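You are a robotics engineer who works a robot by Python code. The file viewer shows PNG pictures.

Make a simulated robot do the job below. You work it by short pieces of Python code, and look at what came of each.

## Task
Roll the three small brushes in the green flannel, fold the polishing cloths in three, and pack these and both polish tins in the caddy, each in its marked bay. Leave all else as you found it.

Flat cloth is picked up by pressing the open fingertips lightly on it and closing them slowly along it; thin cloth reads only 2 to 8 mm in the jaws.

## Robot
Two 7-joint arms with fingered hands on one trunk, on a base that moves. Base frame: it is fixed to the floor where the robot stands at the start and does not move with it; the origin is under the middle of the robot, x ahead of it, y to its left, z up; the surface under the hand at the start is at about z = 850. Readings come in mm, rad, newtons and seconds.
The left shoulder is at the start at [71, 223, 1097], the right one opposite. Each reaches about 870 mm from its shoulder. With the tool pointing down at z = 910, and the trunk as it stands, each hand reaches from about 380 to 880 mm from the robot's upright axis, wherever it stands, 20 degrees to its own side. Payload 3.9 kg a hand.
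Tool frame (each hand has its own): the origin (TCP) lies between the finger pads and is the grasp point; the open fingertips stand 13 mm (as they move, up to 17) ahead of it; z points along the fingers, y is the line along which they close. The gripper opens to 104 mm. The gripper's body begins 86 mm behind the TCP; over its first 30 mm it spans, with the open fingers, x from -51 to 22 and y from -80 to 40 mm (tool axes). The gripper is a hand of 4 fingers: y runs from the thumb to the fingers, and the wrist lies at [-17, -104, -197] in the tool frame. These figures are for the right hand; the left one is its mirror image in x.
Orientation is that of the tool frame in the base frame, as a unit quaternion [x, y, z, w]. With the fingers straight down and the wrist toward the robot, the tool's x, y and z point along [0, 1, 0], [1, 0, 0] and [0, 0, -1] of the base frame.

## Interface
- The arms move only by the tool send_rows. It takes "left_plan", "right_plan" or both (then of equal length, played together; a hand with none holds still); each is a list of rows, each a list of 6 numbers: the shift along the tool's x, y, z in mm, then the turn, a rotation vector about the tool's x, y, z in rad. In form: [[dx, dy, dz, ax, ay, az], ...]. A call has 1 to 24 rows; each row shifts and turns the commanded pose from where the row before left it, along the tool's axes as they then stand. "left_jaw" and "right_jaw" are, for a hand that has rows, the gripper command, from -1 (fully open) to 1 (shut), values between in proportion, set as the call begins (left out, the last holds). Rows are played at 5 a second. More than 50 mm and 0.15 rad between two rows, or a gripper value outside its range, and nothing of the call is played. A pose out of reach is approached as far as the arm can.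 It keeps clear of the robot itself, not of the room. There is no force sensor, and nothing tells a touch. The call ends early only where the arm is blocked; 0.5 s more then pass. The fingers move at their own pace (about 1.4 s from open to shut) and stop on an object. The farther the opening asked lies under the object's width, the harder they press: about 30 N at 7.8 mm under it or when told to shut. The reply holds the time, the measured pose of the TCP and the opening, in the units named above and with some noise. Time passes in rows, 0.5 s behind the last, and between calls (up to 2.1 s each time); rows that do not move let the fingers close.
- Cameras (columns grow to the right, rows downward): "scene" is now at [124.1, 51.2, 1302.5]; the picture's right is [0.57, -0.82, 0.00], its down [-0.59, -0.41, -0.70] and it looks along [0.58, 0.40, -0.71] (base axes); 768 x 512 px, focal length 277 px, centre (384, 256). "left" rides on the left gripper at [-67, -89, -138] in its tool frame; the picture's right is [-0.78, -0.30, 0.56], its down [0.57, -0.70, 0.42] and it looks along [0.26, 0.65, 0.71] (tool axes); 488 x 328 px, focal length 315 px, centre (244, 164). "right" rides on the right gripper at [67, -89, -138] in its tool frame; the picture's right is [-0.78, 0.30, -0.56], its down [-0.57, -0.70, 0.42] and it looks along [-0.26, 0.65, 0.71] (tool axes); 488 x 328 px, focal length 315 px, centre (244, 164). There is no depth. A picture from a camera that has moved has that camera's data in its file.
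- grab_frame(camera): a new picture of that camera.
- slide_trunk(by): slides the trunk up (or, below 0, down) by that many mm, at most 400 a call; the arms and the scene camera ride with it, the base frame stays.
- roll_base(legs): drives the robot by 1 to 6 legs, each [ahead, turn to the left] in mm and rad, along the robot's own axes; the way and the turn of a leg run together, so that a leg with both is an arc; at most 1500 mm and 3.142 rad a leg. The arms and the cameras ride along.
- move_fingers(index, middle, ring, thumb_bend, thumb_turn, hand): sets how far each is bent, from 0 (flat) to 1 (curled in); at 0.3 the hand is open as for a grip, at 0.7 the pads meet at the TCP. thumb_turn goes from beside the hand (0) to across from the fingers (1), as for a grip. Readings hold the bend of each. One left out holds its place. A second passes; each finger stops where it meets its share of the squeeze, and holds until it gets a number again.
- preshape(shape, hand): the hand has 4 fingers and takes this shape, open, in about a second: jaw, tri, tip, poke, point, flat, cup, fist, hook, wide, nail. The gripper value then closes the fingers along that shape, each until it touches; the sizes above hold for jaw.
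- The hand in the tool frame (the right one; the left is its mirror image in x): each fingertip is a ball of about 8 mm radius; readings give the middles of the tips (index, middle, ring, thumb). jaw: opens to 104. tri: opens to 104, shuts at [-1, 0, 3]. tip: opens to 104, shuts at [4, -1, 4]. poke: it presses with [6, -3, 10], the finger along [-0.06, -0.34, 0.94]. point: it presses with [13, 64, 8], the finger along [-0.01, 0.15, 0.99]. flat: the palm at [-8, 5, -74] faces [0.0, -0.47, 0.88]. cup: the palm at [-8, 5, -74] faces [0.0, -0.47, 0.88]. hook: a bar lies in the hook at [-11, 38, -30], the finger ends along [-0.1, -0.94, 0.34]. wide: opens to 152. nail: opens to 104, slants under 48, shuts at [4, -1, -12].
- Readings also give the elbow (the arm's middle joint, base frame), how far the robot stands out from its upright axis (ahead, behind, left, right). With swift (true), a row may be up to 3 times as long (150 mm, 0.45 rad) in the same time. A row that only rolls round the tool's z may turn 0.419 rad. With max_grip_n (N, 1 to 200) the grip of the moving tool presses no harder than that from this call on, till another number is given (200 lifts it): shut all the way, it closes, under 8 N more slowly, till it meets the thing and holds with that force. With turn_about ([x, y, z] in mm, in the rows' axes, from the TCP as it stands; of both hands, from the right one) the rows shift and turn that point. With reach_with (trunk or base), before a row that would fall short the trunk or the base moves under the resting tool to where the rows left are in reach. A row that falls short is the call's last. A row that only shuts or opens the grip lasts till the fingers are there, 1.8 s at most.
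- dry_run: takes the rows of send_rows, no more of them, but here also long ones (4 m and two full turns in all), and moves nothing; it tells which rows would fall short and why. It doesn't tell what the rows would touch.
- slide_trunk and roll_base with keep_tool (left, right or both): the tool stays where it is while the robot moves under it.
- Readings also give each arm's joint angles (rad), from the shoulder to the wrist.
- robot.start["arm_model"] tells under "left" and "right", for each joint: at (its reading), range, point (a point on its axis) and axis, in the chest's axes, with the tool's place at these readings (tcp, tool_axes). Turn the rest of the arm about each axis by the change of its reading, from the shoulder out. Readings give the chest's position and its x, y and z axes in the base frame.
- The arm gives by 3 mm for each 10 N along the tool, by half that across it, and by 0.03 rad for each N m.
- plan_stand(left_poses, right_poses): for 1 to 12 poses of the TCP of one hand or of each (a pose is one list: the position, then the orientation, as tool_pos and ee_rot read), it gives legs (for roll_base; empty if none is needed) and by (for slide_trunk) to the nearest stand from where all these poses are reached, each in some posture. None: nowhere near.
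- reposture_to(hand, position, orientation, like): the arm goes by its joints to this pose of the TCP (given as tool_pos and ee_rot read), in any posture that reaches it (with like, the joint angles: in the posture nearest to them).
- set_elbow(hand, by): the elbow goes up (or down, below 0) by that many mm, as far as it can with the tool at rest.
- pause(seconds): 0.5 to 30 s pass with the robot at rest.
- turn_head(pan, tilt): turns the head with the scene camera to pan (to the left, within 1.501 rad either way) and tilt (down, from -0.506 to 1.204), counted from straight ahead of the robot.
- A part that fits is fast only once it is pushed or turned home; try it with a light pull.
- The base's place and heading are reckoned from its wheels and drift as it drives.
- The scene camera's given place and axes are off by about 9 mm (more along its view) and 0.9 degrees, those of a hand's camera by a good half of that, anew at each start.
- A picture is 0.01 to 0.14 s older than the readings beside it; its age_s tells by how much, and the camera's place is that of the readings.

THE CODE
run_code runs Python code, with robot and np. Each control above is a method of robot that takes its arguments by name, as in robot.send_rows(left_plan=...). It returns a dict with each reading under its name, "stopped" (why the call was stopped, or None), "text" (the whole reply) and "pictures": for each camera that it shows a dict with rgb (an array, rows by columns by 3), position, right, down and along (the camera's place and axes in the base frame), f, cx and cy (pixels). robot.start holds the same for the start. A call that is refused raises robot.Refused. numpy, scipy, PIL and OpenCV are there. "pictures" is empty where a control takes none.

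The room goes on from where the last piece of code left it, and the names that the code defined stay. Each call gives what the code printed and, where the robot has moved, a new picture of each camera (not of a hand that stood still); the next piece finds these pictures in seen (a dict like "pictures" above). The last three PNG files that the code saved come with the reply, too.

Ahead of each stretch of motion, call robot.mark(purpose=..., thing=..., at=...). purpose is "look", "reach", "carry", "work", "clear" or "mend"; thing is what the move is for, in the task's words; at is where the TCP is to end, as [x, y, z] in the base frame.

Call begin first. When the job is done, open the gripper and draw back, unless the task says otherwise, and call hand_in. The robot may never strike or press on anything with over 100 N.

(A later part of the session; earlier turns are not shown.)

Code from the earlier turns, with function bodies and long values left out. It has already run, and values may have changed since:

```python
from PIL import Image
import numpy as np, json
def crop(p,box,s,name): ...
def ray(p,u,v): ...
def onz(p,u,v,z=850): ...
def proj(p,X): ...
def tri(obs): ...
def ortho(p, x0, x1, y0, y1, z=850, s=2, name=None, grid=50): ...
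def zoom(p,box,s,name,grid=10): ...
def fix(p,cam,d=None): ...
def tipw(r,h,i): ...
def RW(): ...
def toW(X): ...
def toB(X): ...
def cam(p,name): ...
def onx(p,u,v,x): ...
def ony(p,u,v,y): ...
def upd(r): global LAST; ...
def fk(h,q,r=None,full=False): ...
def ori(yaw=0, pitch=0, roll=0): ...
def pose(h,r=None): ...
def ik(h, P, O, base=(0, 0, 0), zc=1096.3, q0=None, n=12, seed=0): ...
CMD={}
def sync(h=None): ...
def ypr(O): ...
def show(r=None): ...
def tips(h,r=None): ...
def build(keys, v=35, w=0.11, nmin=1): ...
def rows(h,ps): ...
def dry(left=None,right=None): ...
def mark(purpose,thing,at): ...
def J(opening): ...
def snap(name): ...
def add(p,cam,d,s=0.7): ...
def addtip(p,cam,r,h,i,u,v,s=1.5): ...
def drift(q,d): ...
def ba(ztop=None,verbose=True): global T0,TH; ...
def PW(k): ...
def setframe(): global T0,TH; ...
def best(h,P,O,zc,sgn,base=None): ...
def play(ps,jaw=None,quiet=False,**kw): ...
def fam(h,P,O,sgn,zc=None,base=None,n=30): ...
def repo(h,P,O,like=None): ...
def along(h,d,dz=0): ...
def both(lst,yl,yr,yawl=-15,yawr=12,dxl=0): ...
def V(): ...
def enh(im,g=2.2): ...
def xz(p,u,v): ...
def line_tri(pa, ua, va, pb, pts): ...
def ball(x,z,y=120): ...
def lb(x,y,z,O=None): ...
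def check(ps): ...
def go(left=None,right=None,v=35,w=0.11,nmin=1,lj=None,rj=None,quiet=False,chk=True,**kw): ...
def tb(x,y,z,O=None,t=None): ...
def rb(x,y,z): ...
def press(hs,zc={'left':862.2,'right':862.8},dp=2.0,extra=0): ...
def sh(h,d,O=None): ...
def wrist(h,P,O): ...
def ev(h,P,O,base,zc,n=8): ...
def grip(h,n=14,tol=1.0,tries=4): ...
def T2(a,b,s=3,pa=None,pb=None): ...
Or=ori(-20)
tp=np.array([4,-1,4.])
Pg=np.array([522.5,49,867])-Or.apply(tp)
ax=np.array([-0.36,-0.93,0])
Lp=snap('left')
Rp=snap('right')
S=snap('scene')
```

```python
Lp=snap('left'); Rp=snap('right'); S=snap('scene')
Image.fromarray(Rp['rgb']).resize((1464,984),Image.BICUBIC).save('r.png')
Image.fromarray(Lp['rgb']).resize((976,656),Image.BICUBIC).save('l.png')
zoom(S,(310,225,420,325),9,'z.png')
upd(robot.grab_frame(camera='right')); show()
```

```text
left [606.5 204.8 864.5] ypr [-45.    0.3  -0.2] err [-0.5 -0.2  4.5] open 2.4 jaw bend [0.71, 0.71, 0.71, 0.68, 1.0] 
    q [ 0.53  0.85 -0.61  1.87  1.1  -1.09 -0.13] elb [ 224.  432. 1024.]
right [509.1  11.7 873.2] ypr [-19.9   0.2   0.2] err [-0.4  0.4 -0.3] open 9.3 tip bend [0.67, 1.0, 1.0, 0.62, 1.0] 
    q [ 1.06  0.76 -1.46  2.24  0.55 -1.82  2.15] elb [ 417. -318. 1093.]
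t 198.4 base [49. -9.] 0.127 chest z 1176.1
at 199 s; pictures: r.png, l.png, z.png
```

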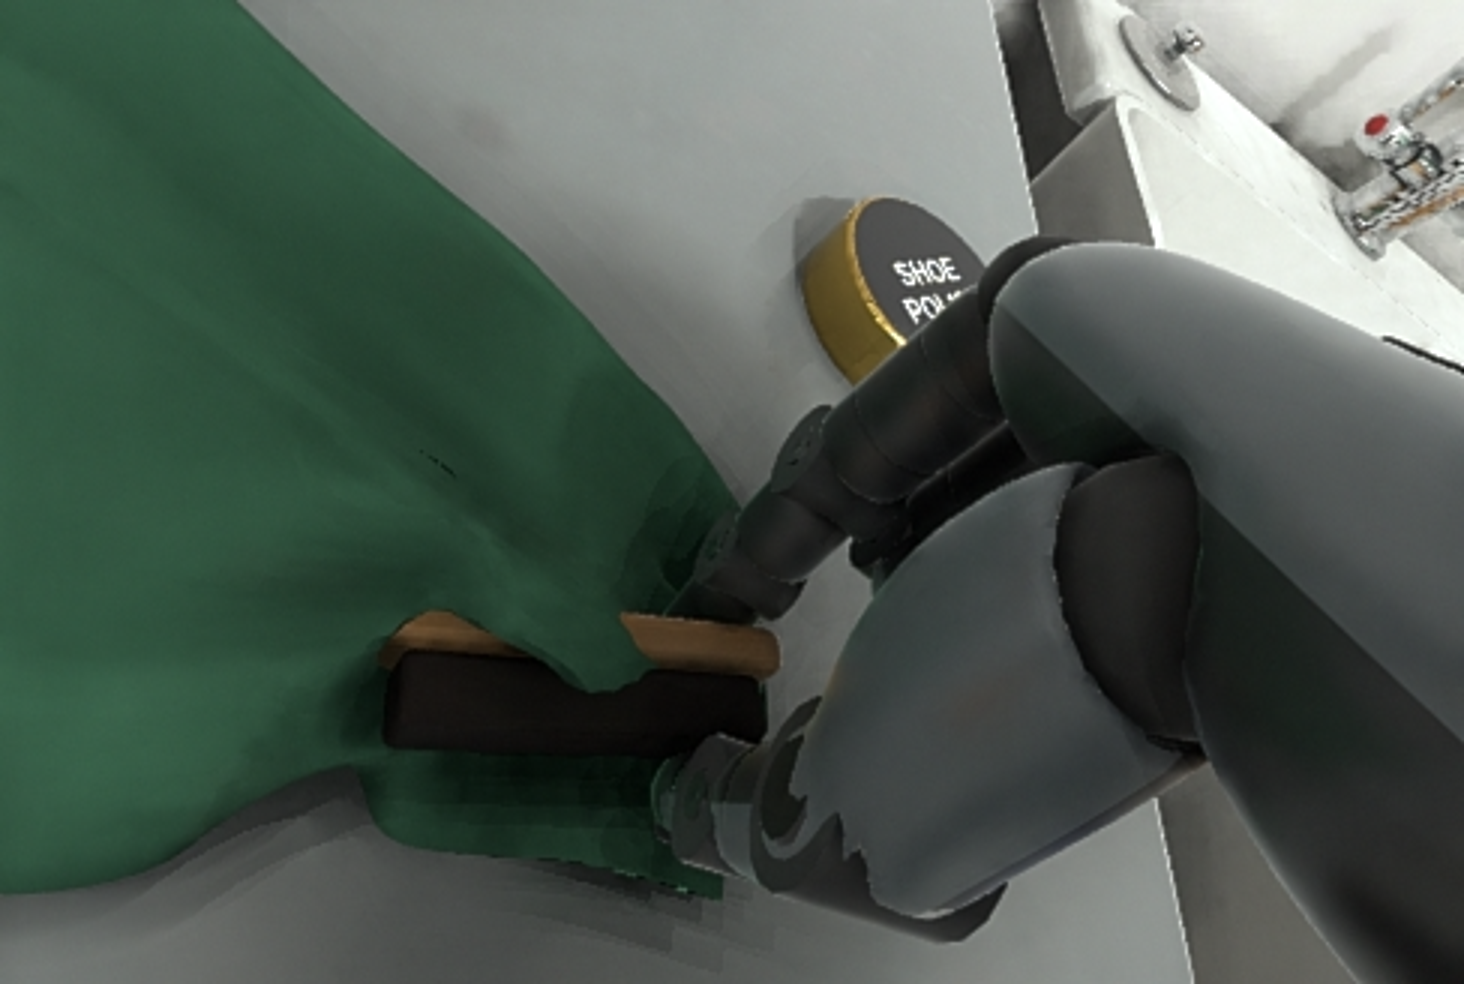

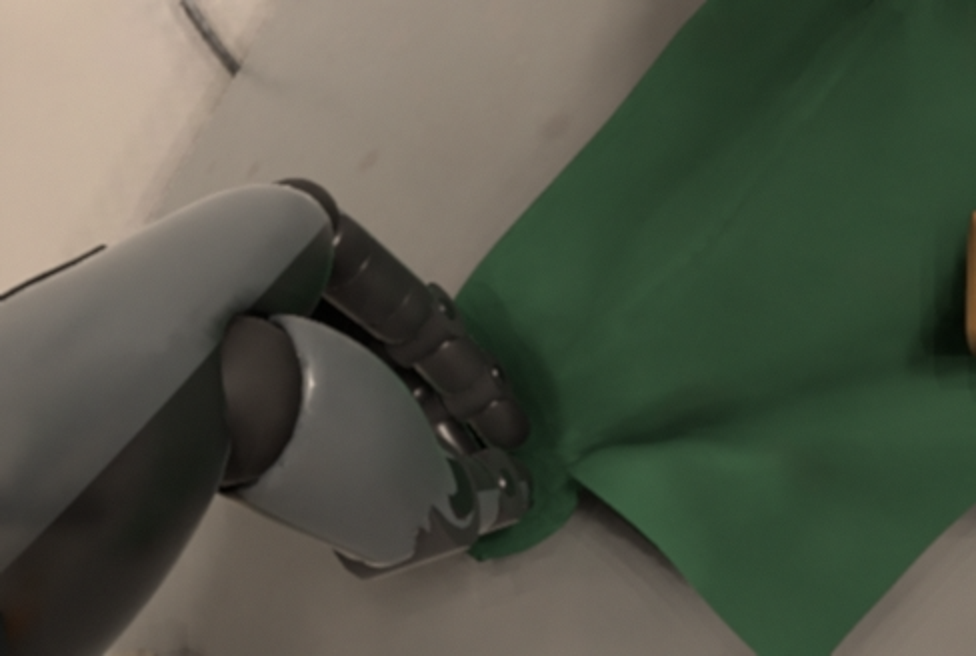

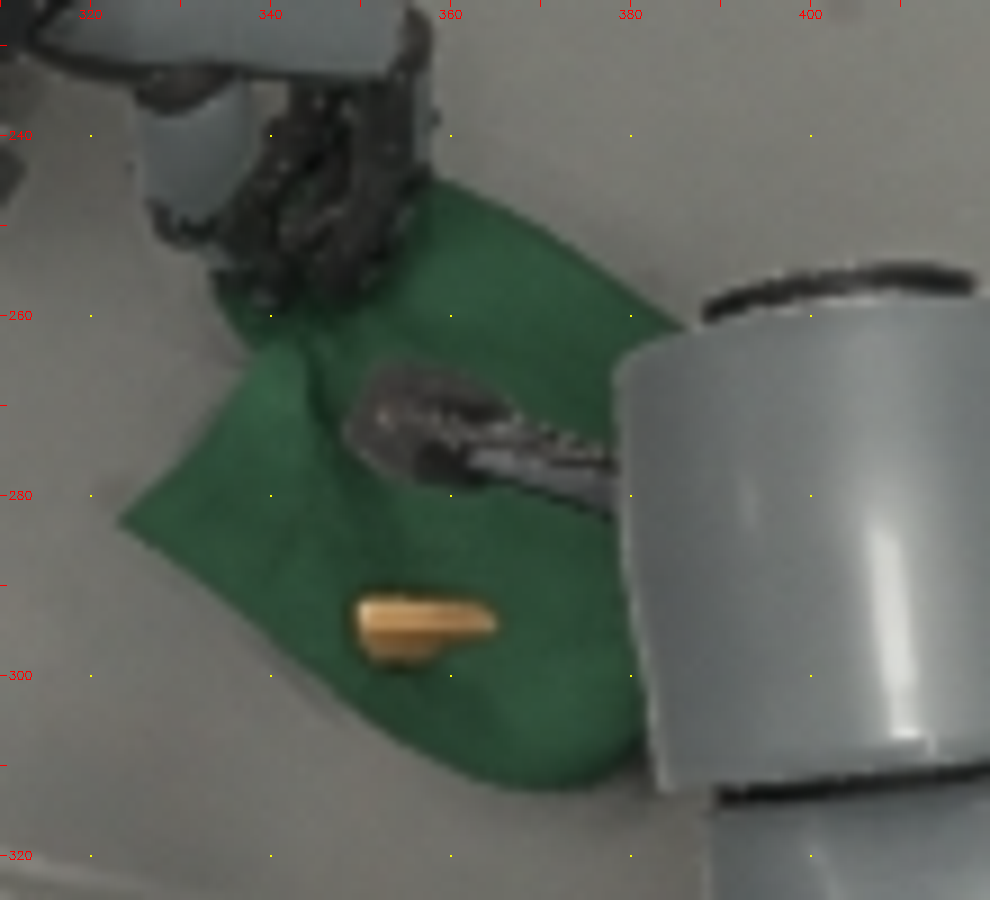

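```python
go(right=[CMD['right']],rj=J(36),quiet=True)
go(right=[((511,-2,884),ori(-3))],v=8)
print(tips('right').round(1))
Lp=snap('left'); Rp=snap('right'); S=snap('scene')
Image.fromarray(Rp['rgb']).resize((1464,984),Image.BICUBIC).save('r.png')
```

```text
left [606.6 205.3 864.4] ypr [-44.9   0.3  -0. ] err [-0.4  0.3  4.4] open 2.4 jaw bend [0.71, 0.71, 0.71, 0.68, 1.0] 
    q [ 0.53  0.85 -0.61  1.88  1.1  -1.09 -0.13] elb [ 224.  432. 1024.]
right [510.4  -2.9 882.8] ypr [-2.9  0.1 -0.1] err [-0.6 -0.9 -1.2] open 36.5 tip bend [0.57, 0.93, 0.95, 0.56, 1.0] 
    q [ 1.06  0.94 -1.48  2.34  0.48 -1.59  1.89] elb [ 405. -358. 1116.]
t 202.0 base [49. -9.] 0.127 chest z 1176.1
[[535.7   4.6 879. ]
 [506.6 -13.3 929.6]
 [501.9 -32.8 936.9]
 [484.6  -2.3 880. ]]
at 202 s; pictures: scene, right, r.png
```

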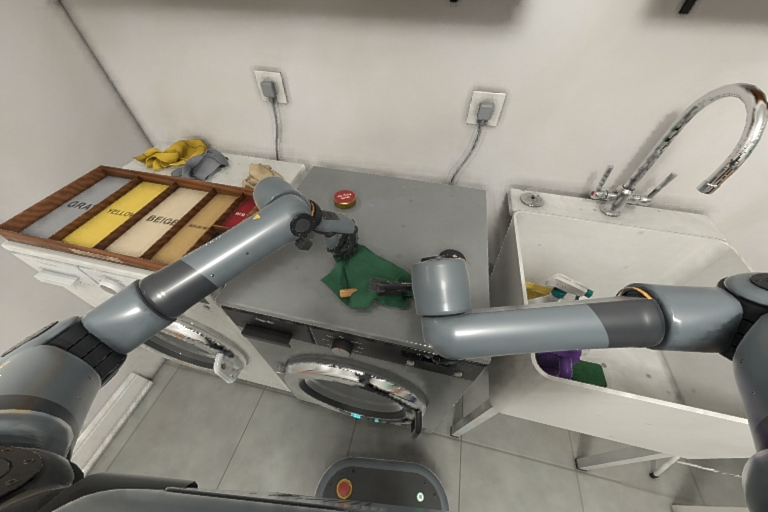

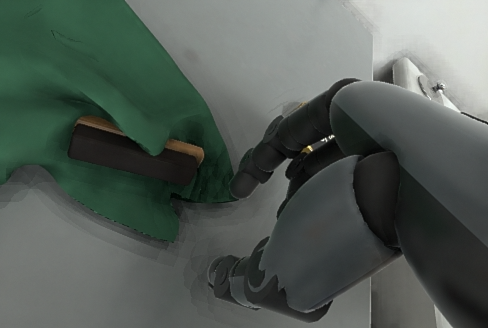

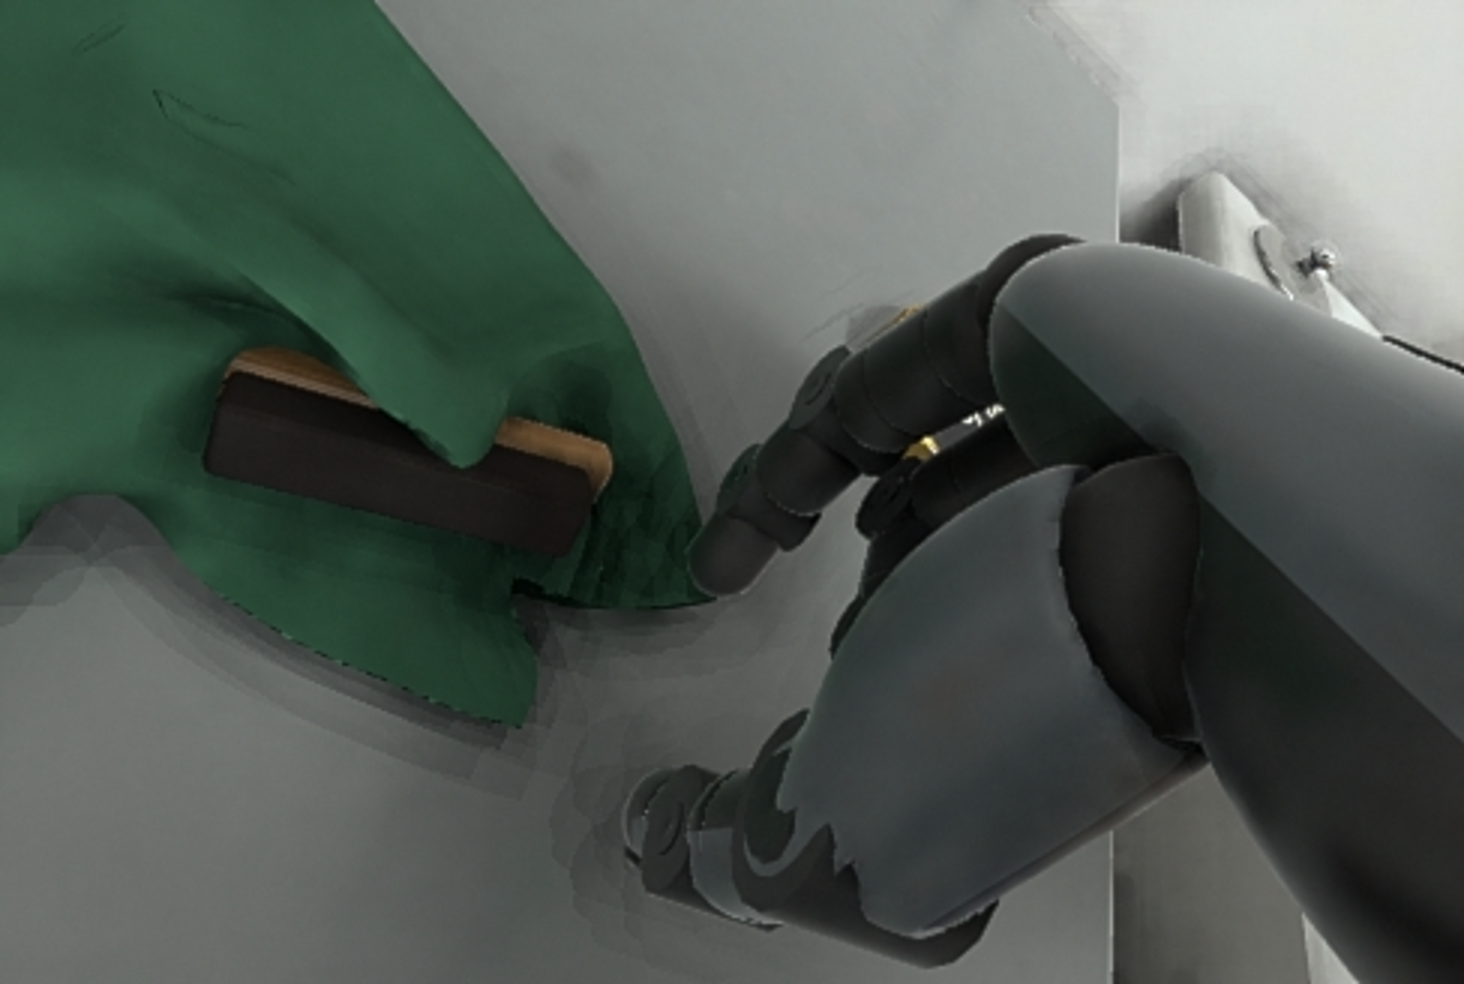

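```python
for z in (858,862,866,870,874,878):
    a=onz(Rp,226/3,376/3,z); b=onz(Rp,592/3,474/3,z); c=onz(Rp,204/3,468/3,z); d=onz(Rp,565/3,556/3,z); e=onz(Rp,216/3,412/3,z); f=onz(Rp,590/3,505/3,z)
    print(z,a[:2].round(),b[:2].round(),np.linalg.norm(a-b).round(1),'|',c[:2].round(),d[:2].round(),np.linalg.norm(c-d).round(1),'|',e[:2].round(),f[:2].round(),np.linalg.norm(e-f).round(1),'wood end',onz(Rp,610/3,452/3,z)[:2].round())
zoom(S,(310,235,430,325),9,'z.png')
Image.fromarray(Lp['rgb']).resize((976,656),Image.BICUBIC).save('l.png')
Image.fromarray(enh(np.array(Image.fromarray(Rp['rgb']).crop((40,90,260,260)).resize((1320,1020),Image.BICUBIC)),0.55)).save('r.png')
```

```text
858 [528.  99.] [554.  32.] 72.2 | [510.  92.] [532.  30.] 66.5 | [521.  97.] [546.  29.] 72.0 wood end [562.  30.]
862 [525.  98.] [551.  33.] 70.4 | [508.  92.] [530.  31.] 64.8 | [518.  96.] [544.  30.] 70.3 wood end [558.  31.]
866 [523.  98.] [548.  34.] 68.6 | [506.  91.] [527.  32.] 63.2 | [516.  95.] [541.  31.] 68.5 wood end [555.  32.]
870 [521.  97.] [545.  35.] 66.8 | [504.  91.] [525.  32.] 61.6 | [514.  95.] [538.  32.] 66.7 wood end [552.  33.]
874 [518.  96.] [542.  35.] 65.1 | [502.  90.] [522.  33.] 59.9 | [512.  94.] [535.  33.] 64.9 wood end [549.  34.]
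878 [516.  95.] [539.  36.] 63.3 | [500.  89.] [520.  34.] 58.3 | [509.  93.] [532.  34.] 63.2 wood end [545.  35.]
at 202 s; pictures: z.png, l.png, r.png
```

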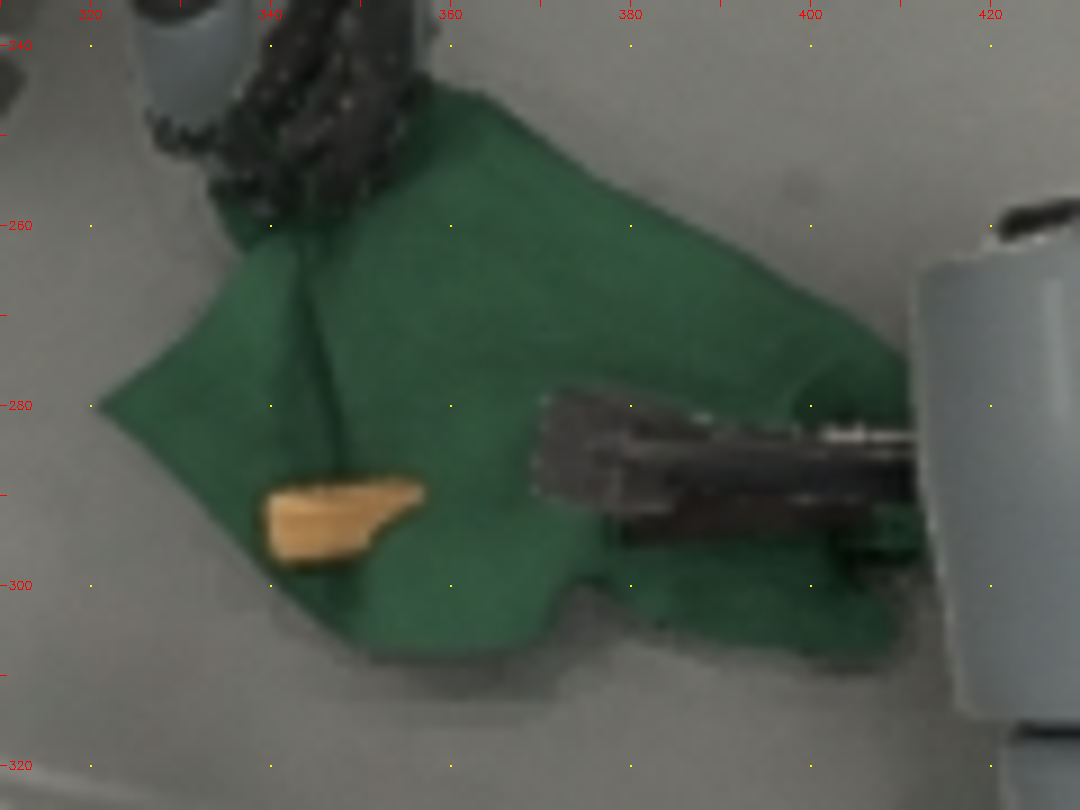

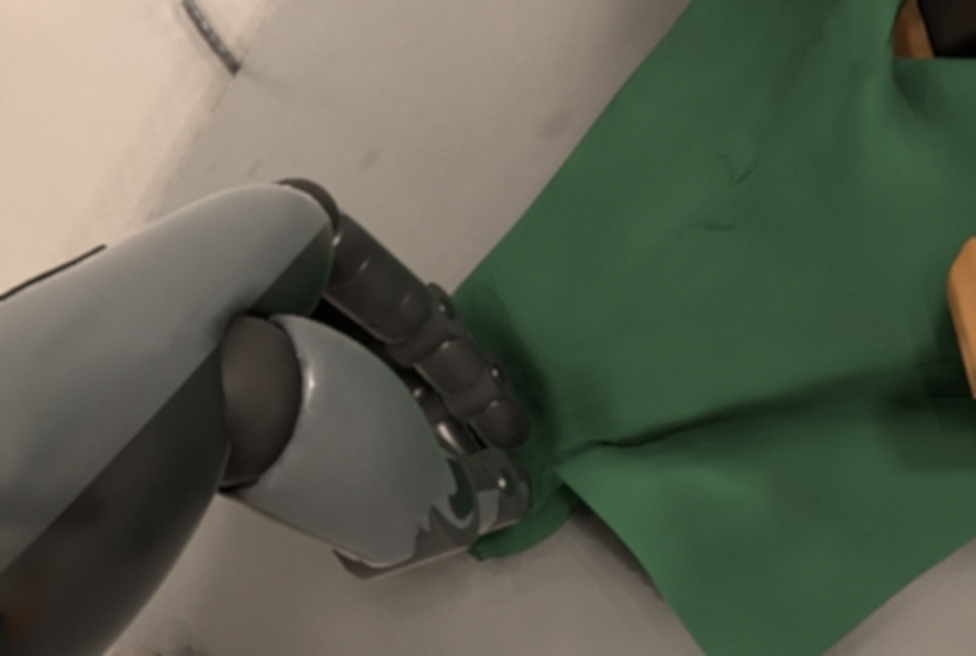

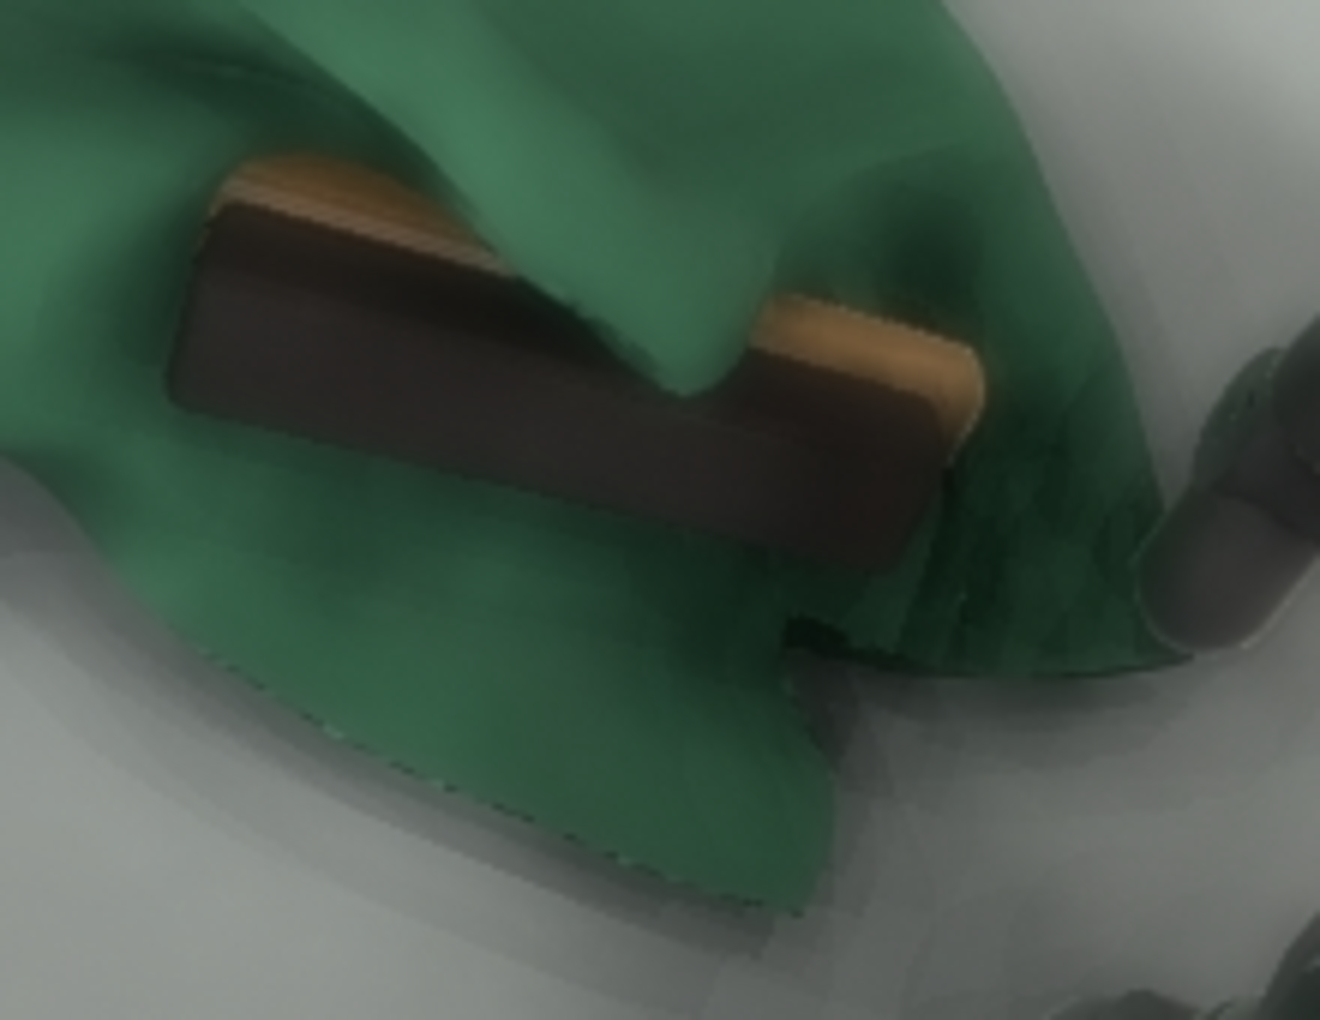

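```python
print(tri([(S,379,295.3),(Rp,204/3,468/3)]))
print(tri([(S,402,294.5),(Rp,565/3,556/3)]))
print(tri([(Lp,932/2,57/2),(Rp,228/3,374/3)]))
print(tri([(Lp,948/2,285/2),(S,340,290)]))
print('corner',tri([(S,409.5,307),(Rp,520/3,728/3)]))
```

```text
(array([503.26764913,  91.11948217, 872.41072716]), [array([0.4, 0.1]), array([-1.8, -1.2])])
(array([498.16245928,  41.89565338, 905.96264825]), [array([ 0.4, -1.6]), array([-4.9,  6.5])])
(array([515.79918666,  95.22072634, 879.05408298]), [array([0.3, 0.1]), array([ 0.3, -0.2])])
(array([495.56226803, 167.83650214, 893.95144153]), [array([31.7, 22.1]), array([ 3.4, -3.8])])
corner (array([496.46132681,  23.46554155, 858.86935944]), [array([-0.2,  0.2]), array([ 1.1, -0.7])])
at 202 s; pictures: none, as the robot has not moved
```

```python
Or=ori(16)
Pg=np.array([533,39,876.5])-Or.apply(tp); print(Pg)
go(right=[(Pg+[7,-26,4],Or),(Pg,Or)],v=[14,9],rj=J(38))
print(tips('right').round(1))
Rp=snap('right')
Image.fromarray(enh(np.array(Image.fromarray(Rp['rgb']).resize((1464,984),Image.BICUBIC)),0.7)).save('r.png')
```

```text
[535.06381112  35.43059057 880.5       ]
left [606.7 205.3 864.4] ypr [-44.9   0.3  -0. ] err [-0.3  0.3  4.4] open 2.4 jaw bend [0.71, 0.71, 0.71, 0.68, 1.0] 
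    q [ 0.53  0.85 -0.61  1.88  1.1  -1.09 -0.13] elb [ 225.  434. 1023.]
right [536.2  34.7 880.3] ypr [15.9  0.1 -0.1] err [ 1.1 -0.7 -0.2] open 38.4 tip bend [0.56, 0.93, 0.95, 0.56, 1.0] 
    q [ 1.12  0.93 -1.49  2.24  0.5  -1.31  1.6 ] elb [ 410. -355. 1128.]
t 203.9 base [49. -9.] 0.127 chest z 1175.7
[[557.7  50.  876.5]
 [536.   23.6 927.1]
 [537.8   3.7 934.4]
 [509.5  28.1 877. ]]
at 204 s; pictures: scene, right, r.png
```

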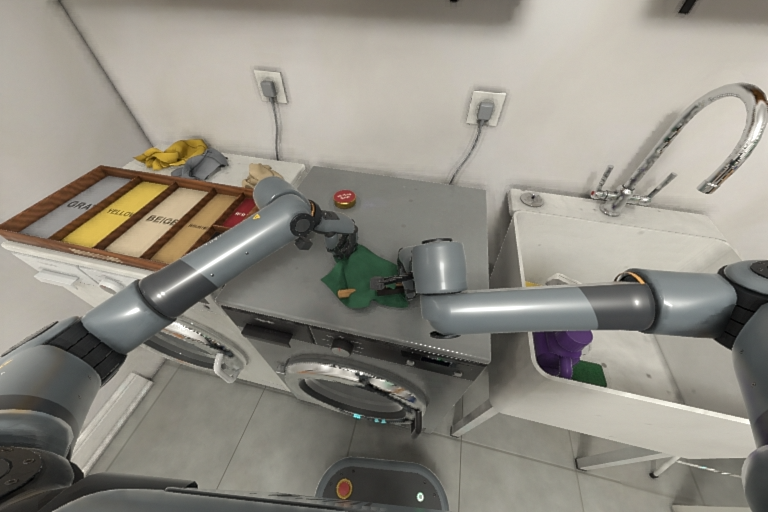

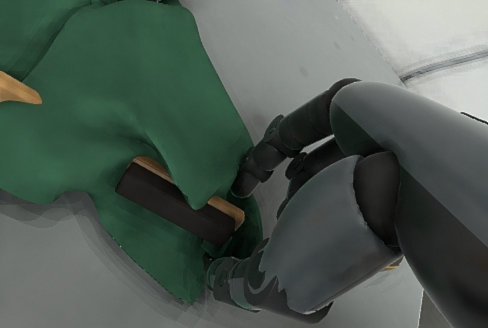

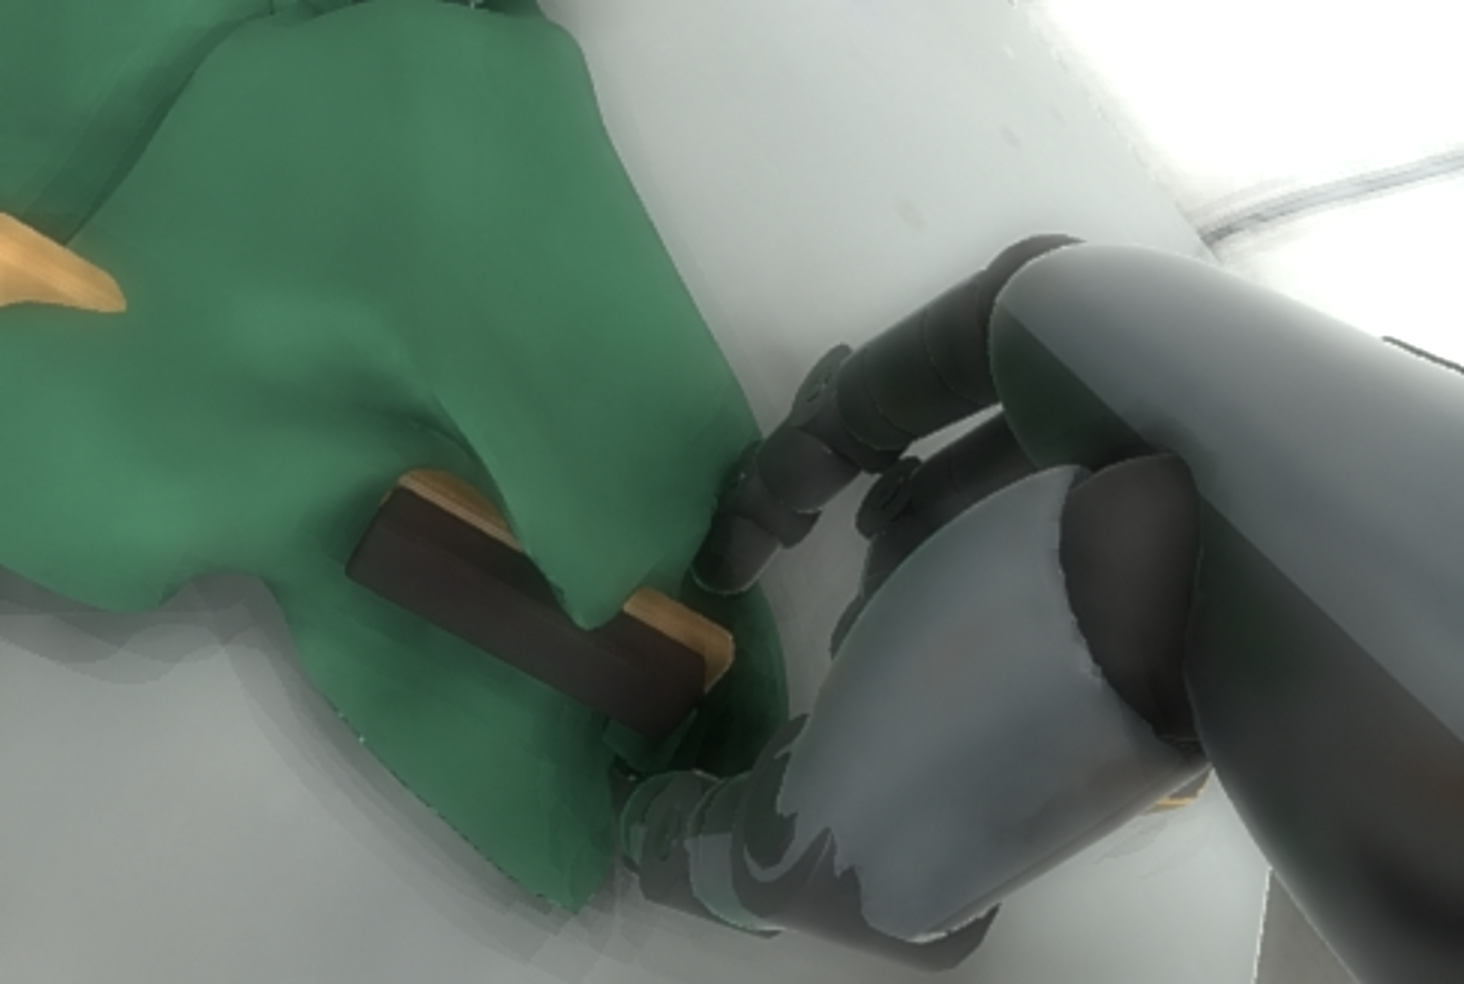

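```python
for z in (870,874,878,882): print(z,onz(Rp,703/3,660/3,z)[:2].round(),onz(Rp,660/3,742/3,z)[:2].round(),onz(Rp,735/3,640/3,z)[:2].round())
go(right=[sh('right',[-2,5,-1])],v=5,quiet=True)
grip('right',18)
print(tips('right').round(1))
Rp=snap('right')
Image.fromarray(enh(np.array(Image.fromarray(Rp['rgb']).resize((1464,984),Image.BICUBIC)),0.7)).save('r.png')
```

```text
870 [542.  41.] [523.  38.] [551.  39.]
874 [539.  42.] [520.  39.] [548.  40.]
878 [536.  43.] [518.  40.] [545.  41.]
882 [533.  44.] [515.  41.] [541.  42.]
open 20.8 [0.63, 0.93, 0.95, 0.61, 1.0] 205.6
open 13.1 [0.73, 0.94, 0.96, 0.63, 1.0] 206.3
open 0.2 [0.7, 0.93, 0.95, 0.7, 1.0] 207.1
[[534.9  49.  876. ]
 [535.1  30.3 925.3]
 [535.7  10.6 933.9]
 [524.   38.7 877.4]]
at 207 s; pictures: scene, right, r.png
```

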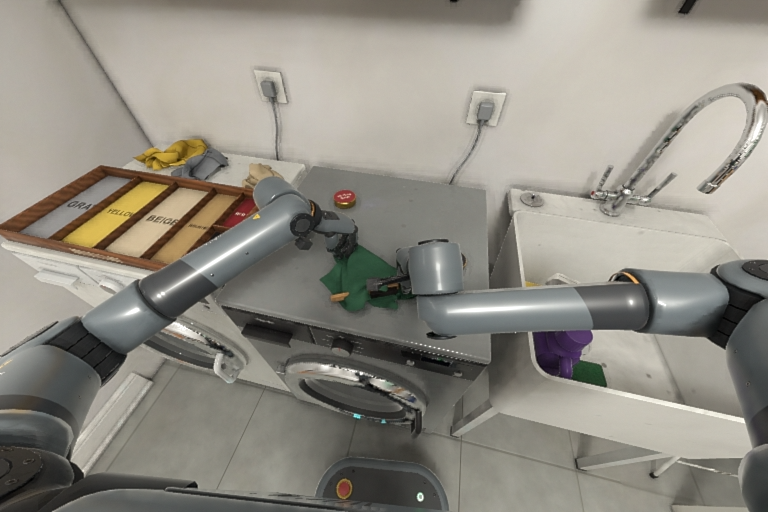

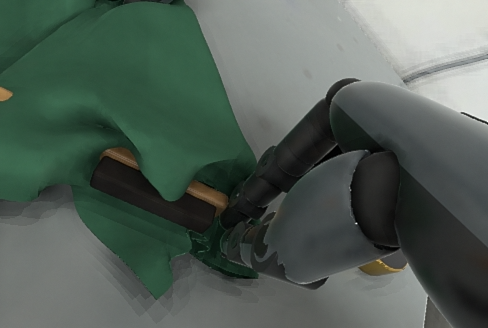

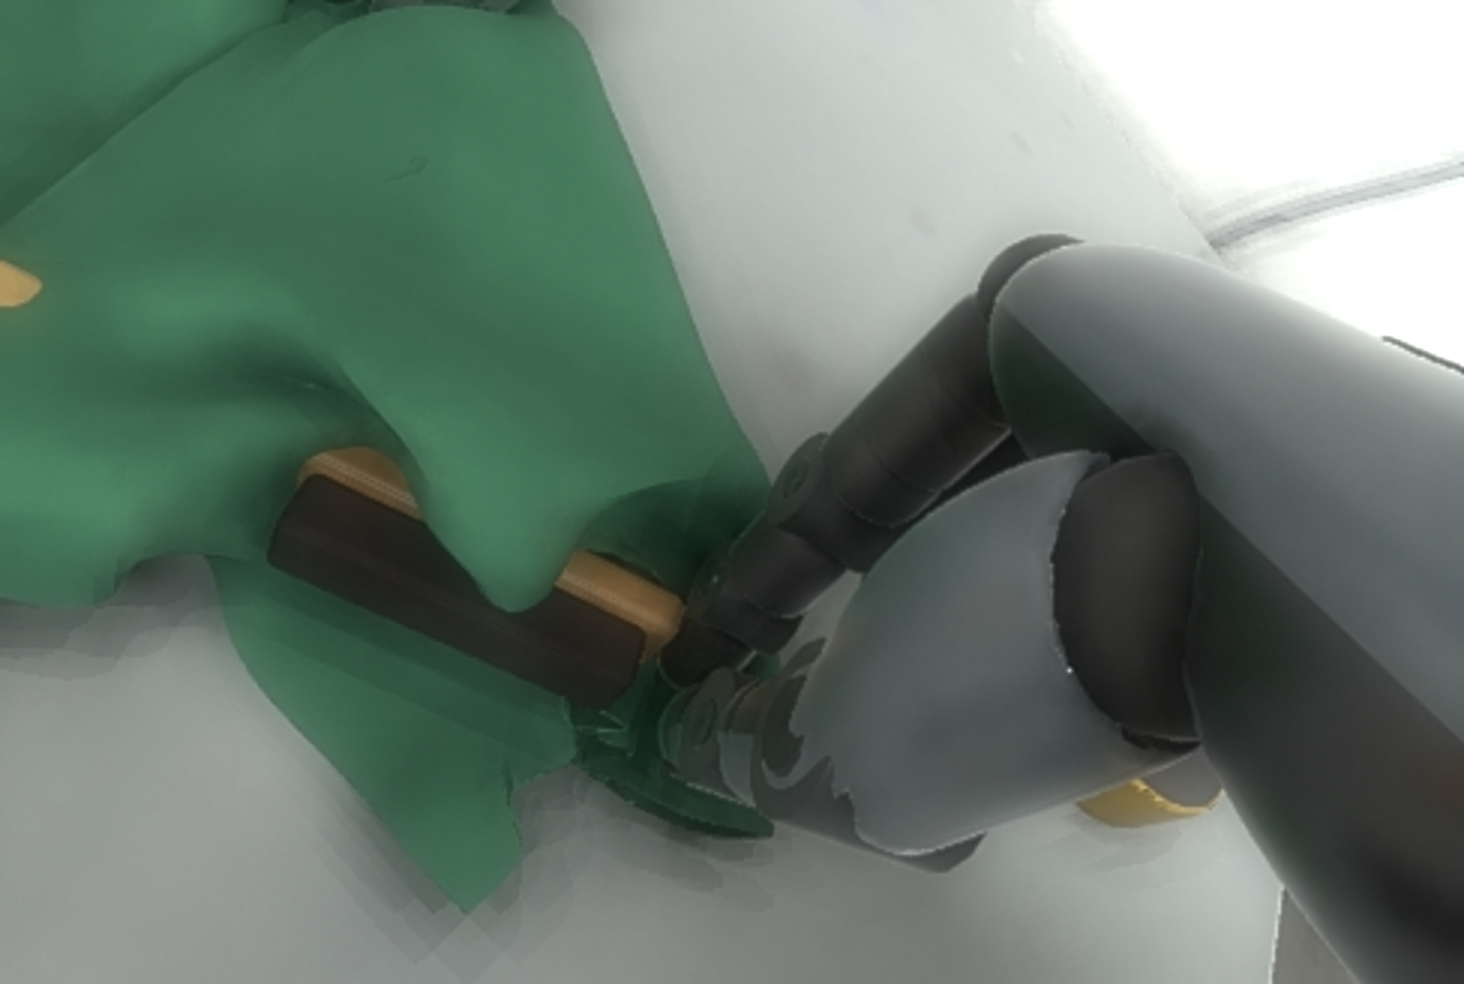

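```python
H=[]  # picture history
def look(*names,show_=None,g=0.75):
    global S,Lp,Rp
    out={}
    for n in names:
        p=snap(n); out[n]=p; H.append(p)
        if n=='scene': S=p
        elif n=='left': Lp=p; Image.fromarray(enh(np.array(Image.fromarray(p['rgb']).resize((1464,984),Image.BICUBIC)),g)).save('l.png')
        else: Rp=p; Image.fromarray(enh(np.array(Image.fromarray(p['rgb']).resize((1464,984),Image.BICUBIC)),g)).save('r.png')
    return out
look('scene','left','right')
zoom(S,(310,235,430,325),9,'z.png')
for z in (866,870,874,878,882): print(z,'junc R',onz(Rp,643/3,632/3,z)[:2].round(),'tiplow R',onz(Rp,600/3,712/3,z)[:2].round(),'wood',onz(Rp,685/3,603/3,z)[:2].round(),'junc L',onz(Rp,310/3,475/3,z)[:2].round(),'tiplow L',onz(Rp,268/3,560/3,z)[:2].round())
```

```text
866 junc R [535.  58.] tiplow R [517.  54.] wood [547.  56.] junc L [508. 117.] tiplow L [493. 109.]
870 junc R [532.  59.] tiplow R [514.  55.] wood [544.  56.] junc L [506. 116.] tiplow L [491. 109.]
874 junc R [529.  59.] tiplow R [512.  56.] wood [541.  57.] junc L [504. 115.] tiplow L [490. 108.]
878 junc R [527.  60.] tiplow R [510.  57.] wood [538.  58.] junc L [502. 114.] tiplow L [488. 107.]
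882 junc R [524.  61.] tiplow R [508.  57.] wood [535.  59.] junc L [500. 113.] tiplow L [486. 107.]
at 211 s; pictures: l.png, r.png, z.png
```

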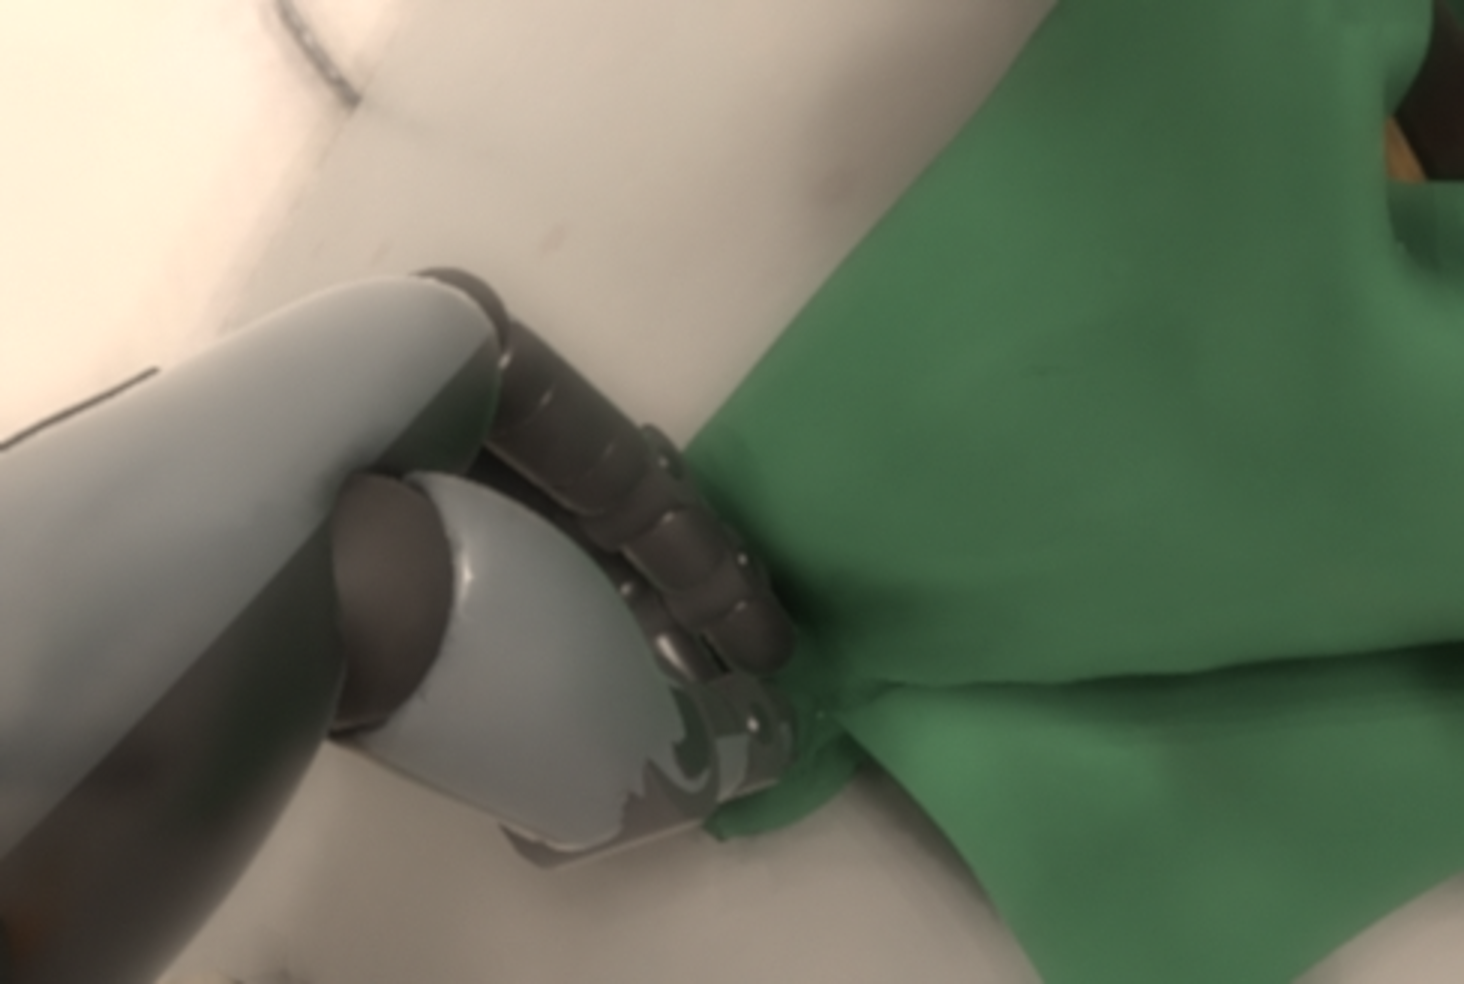

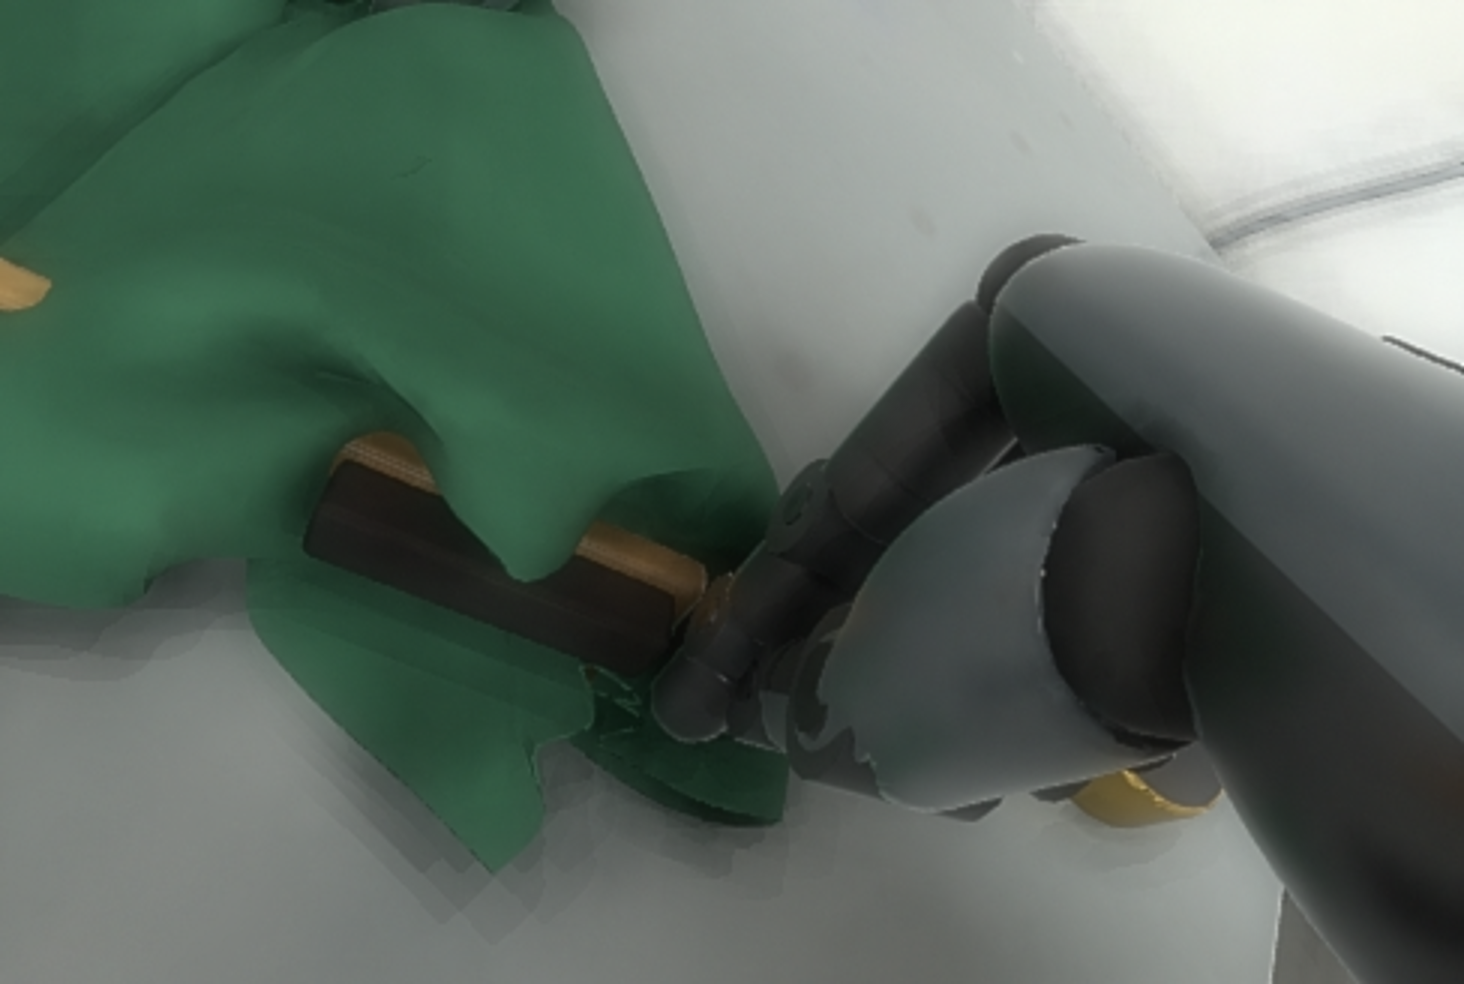

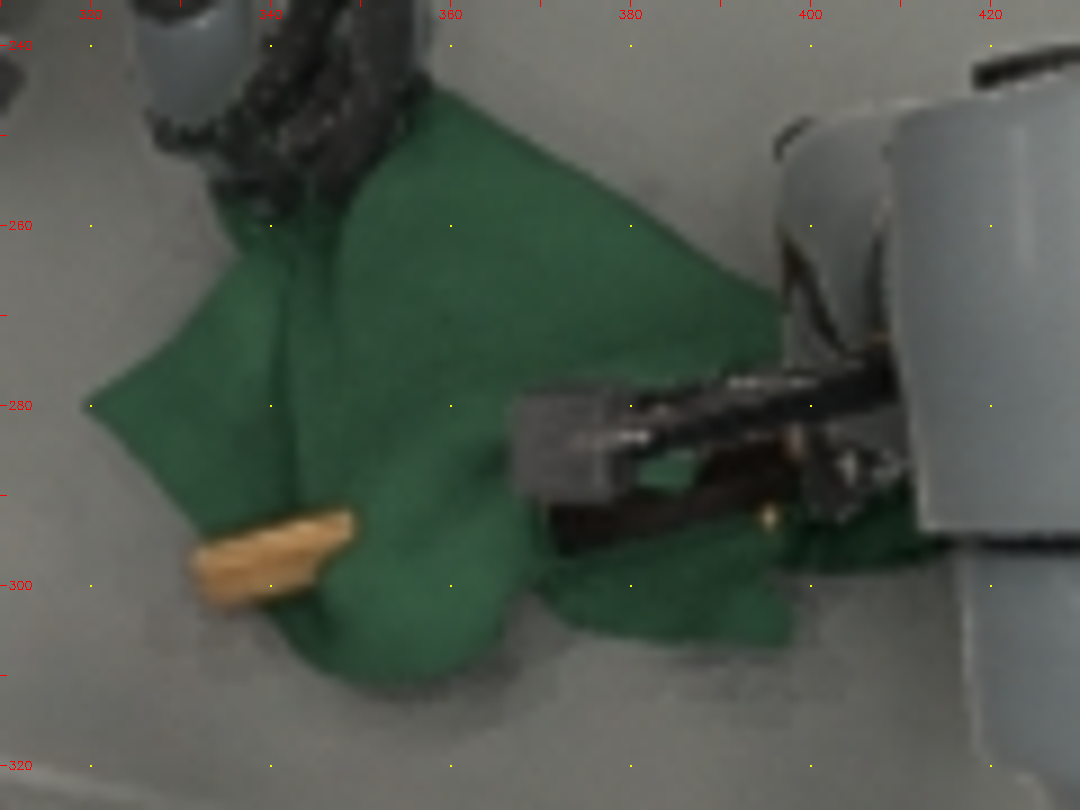

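```python
Or=ori(22)
Pg=np.array([531,48,876])-Or.apply(tp); print(Pg)
go(right=[(Pg,Or)],v=3,nmin=4,rj=J(34))
print(tips('right').round(1))
look('right')
```

```text
[533.42561023  44.66587118 880.        ]
left [607.4 204.7 864.8] ypr [-44.9   0.3  -0. ] err [ 0.4 -0.3  4.8] open 2.4 jaw bend [0.71, 0.71, 0.71, 0.68, 1.0] 
    q [ 0.53  0.85 -0.61  1.88  1.1  -1.09 -0.13] elb [ 225.  434. 1023.]
right [534.   43.6 880.6] ypr [21.9 -0.  -0.3] err [ 0.5 -1.1  0.6] open 37.2 tip bend [0.58, 0.93, 0.95, 0.56, 1.0] 
    q [ 1.14  0.94 -1.51  2.24  0.51 -1.23  1.52] elb [ 413. -356. 1135.]
t 214.8 base [49. -9.] 0.127 chest z 1177.5
[[553.9  60.1 877.6]
 [535.7  32.6 926. ]
 [538.3  13.2 934.7]
 [510.2  34.  877.2]]
at 215 s; pictures: scene, right, r.png
```

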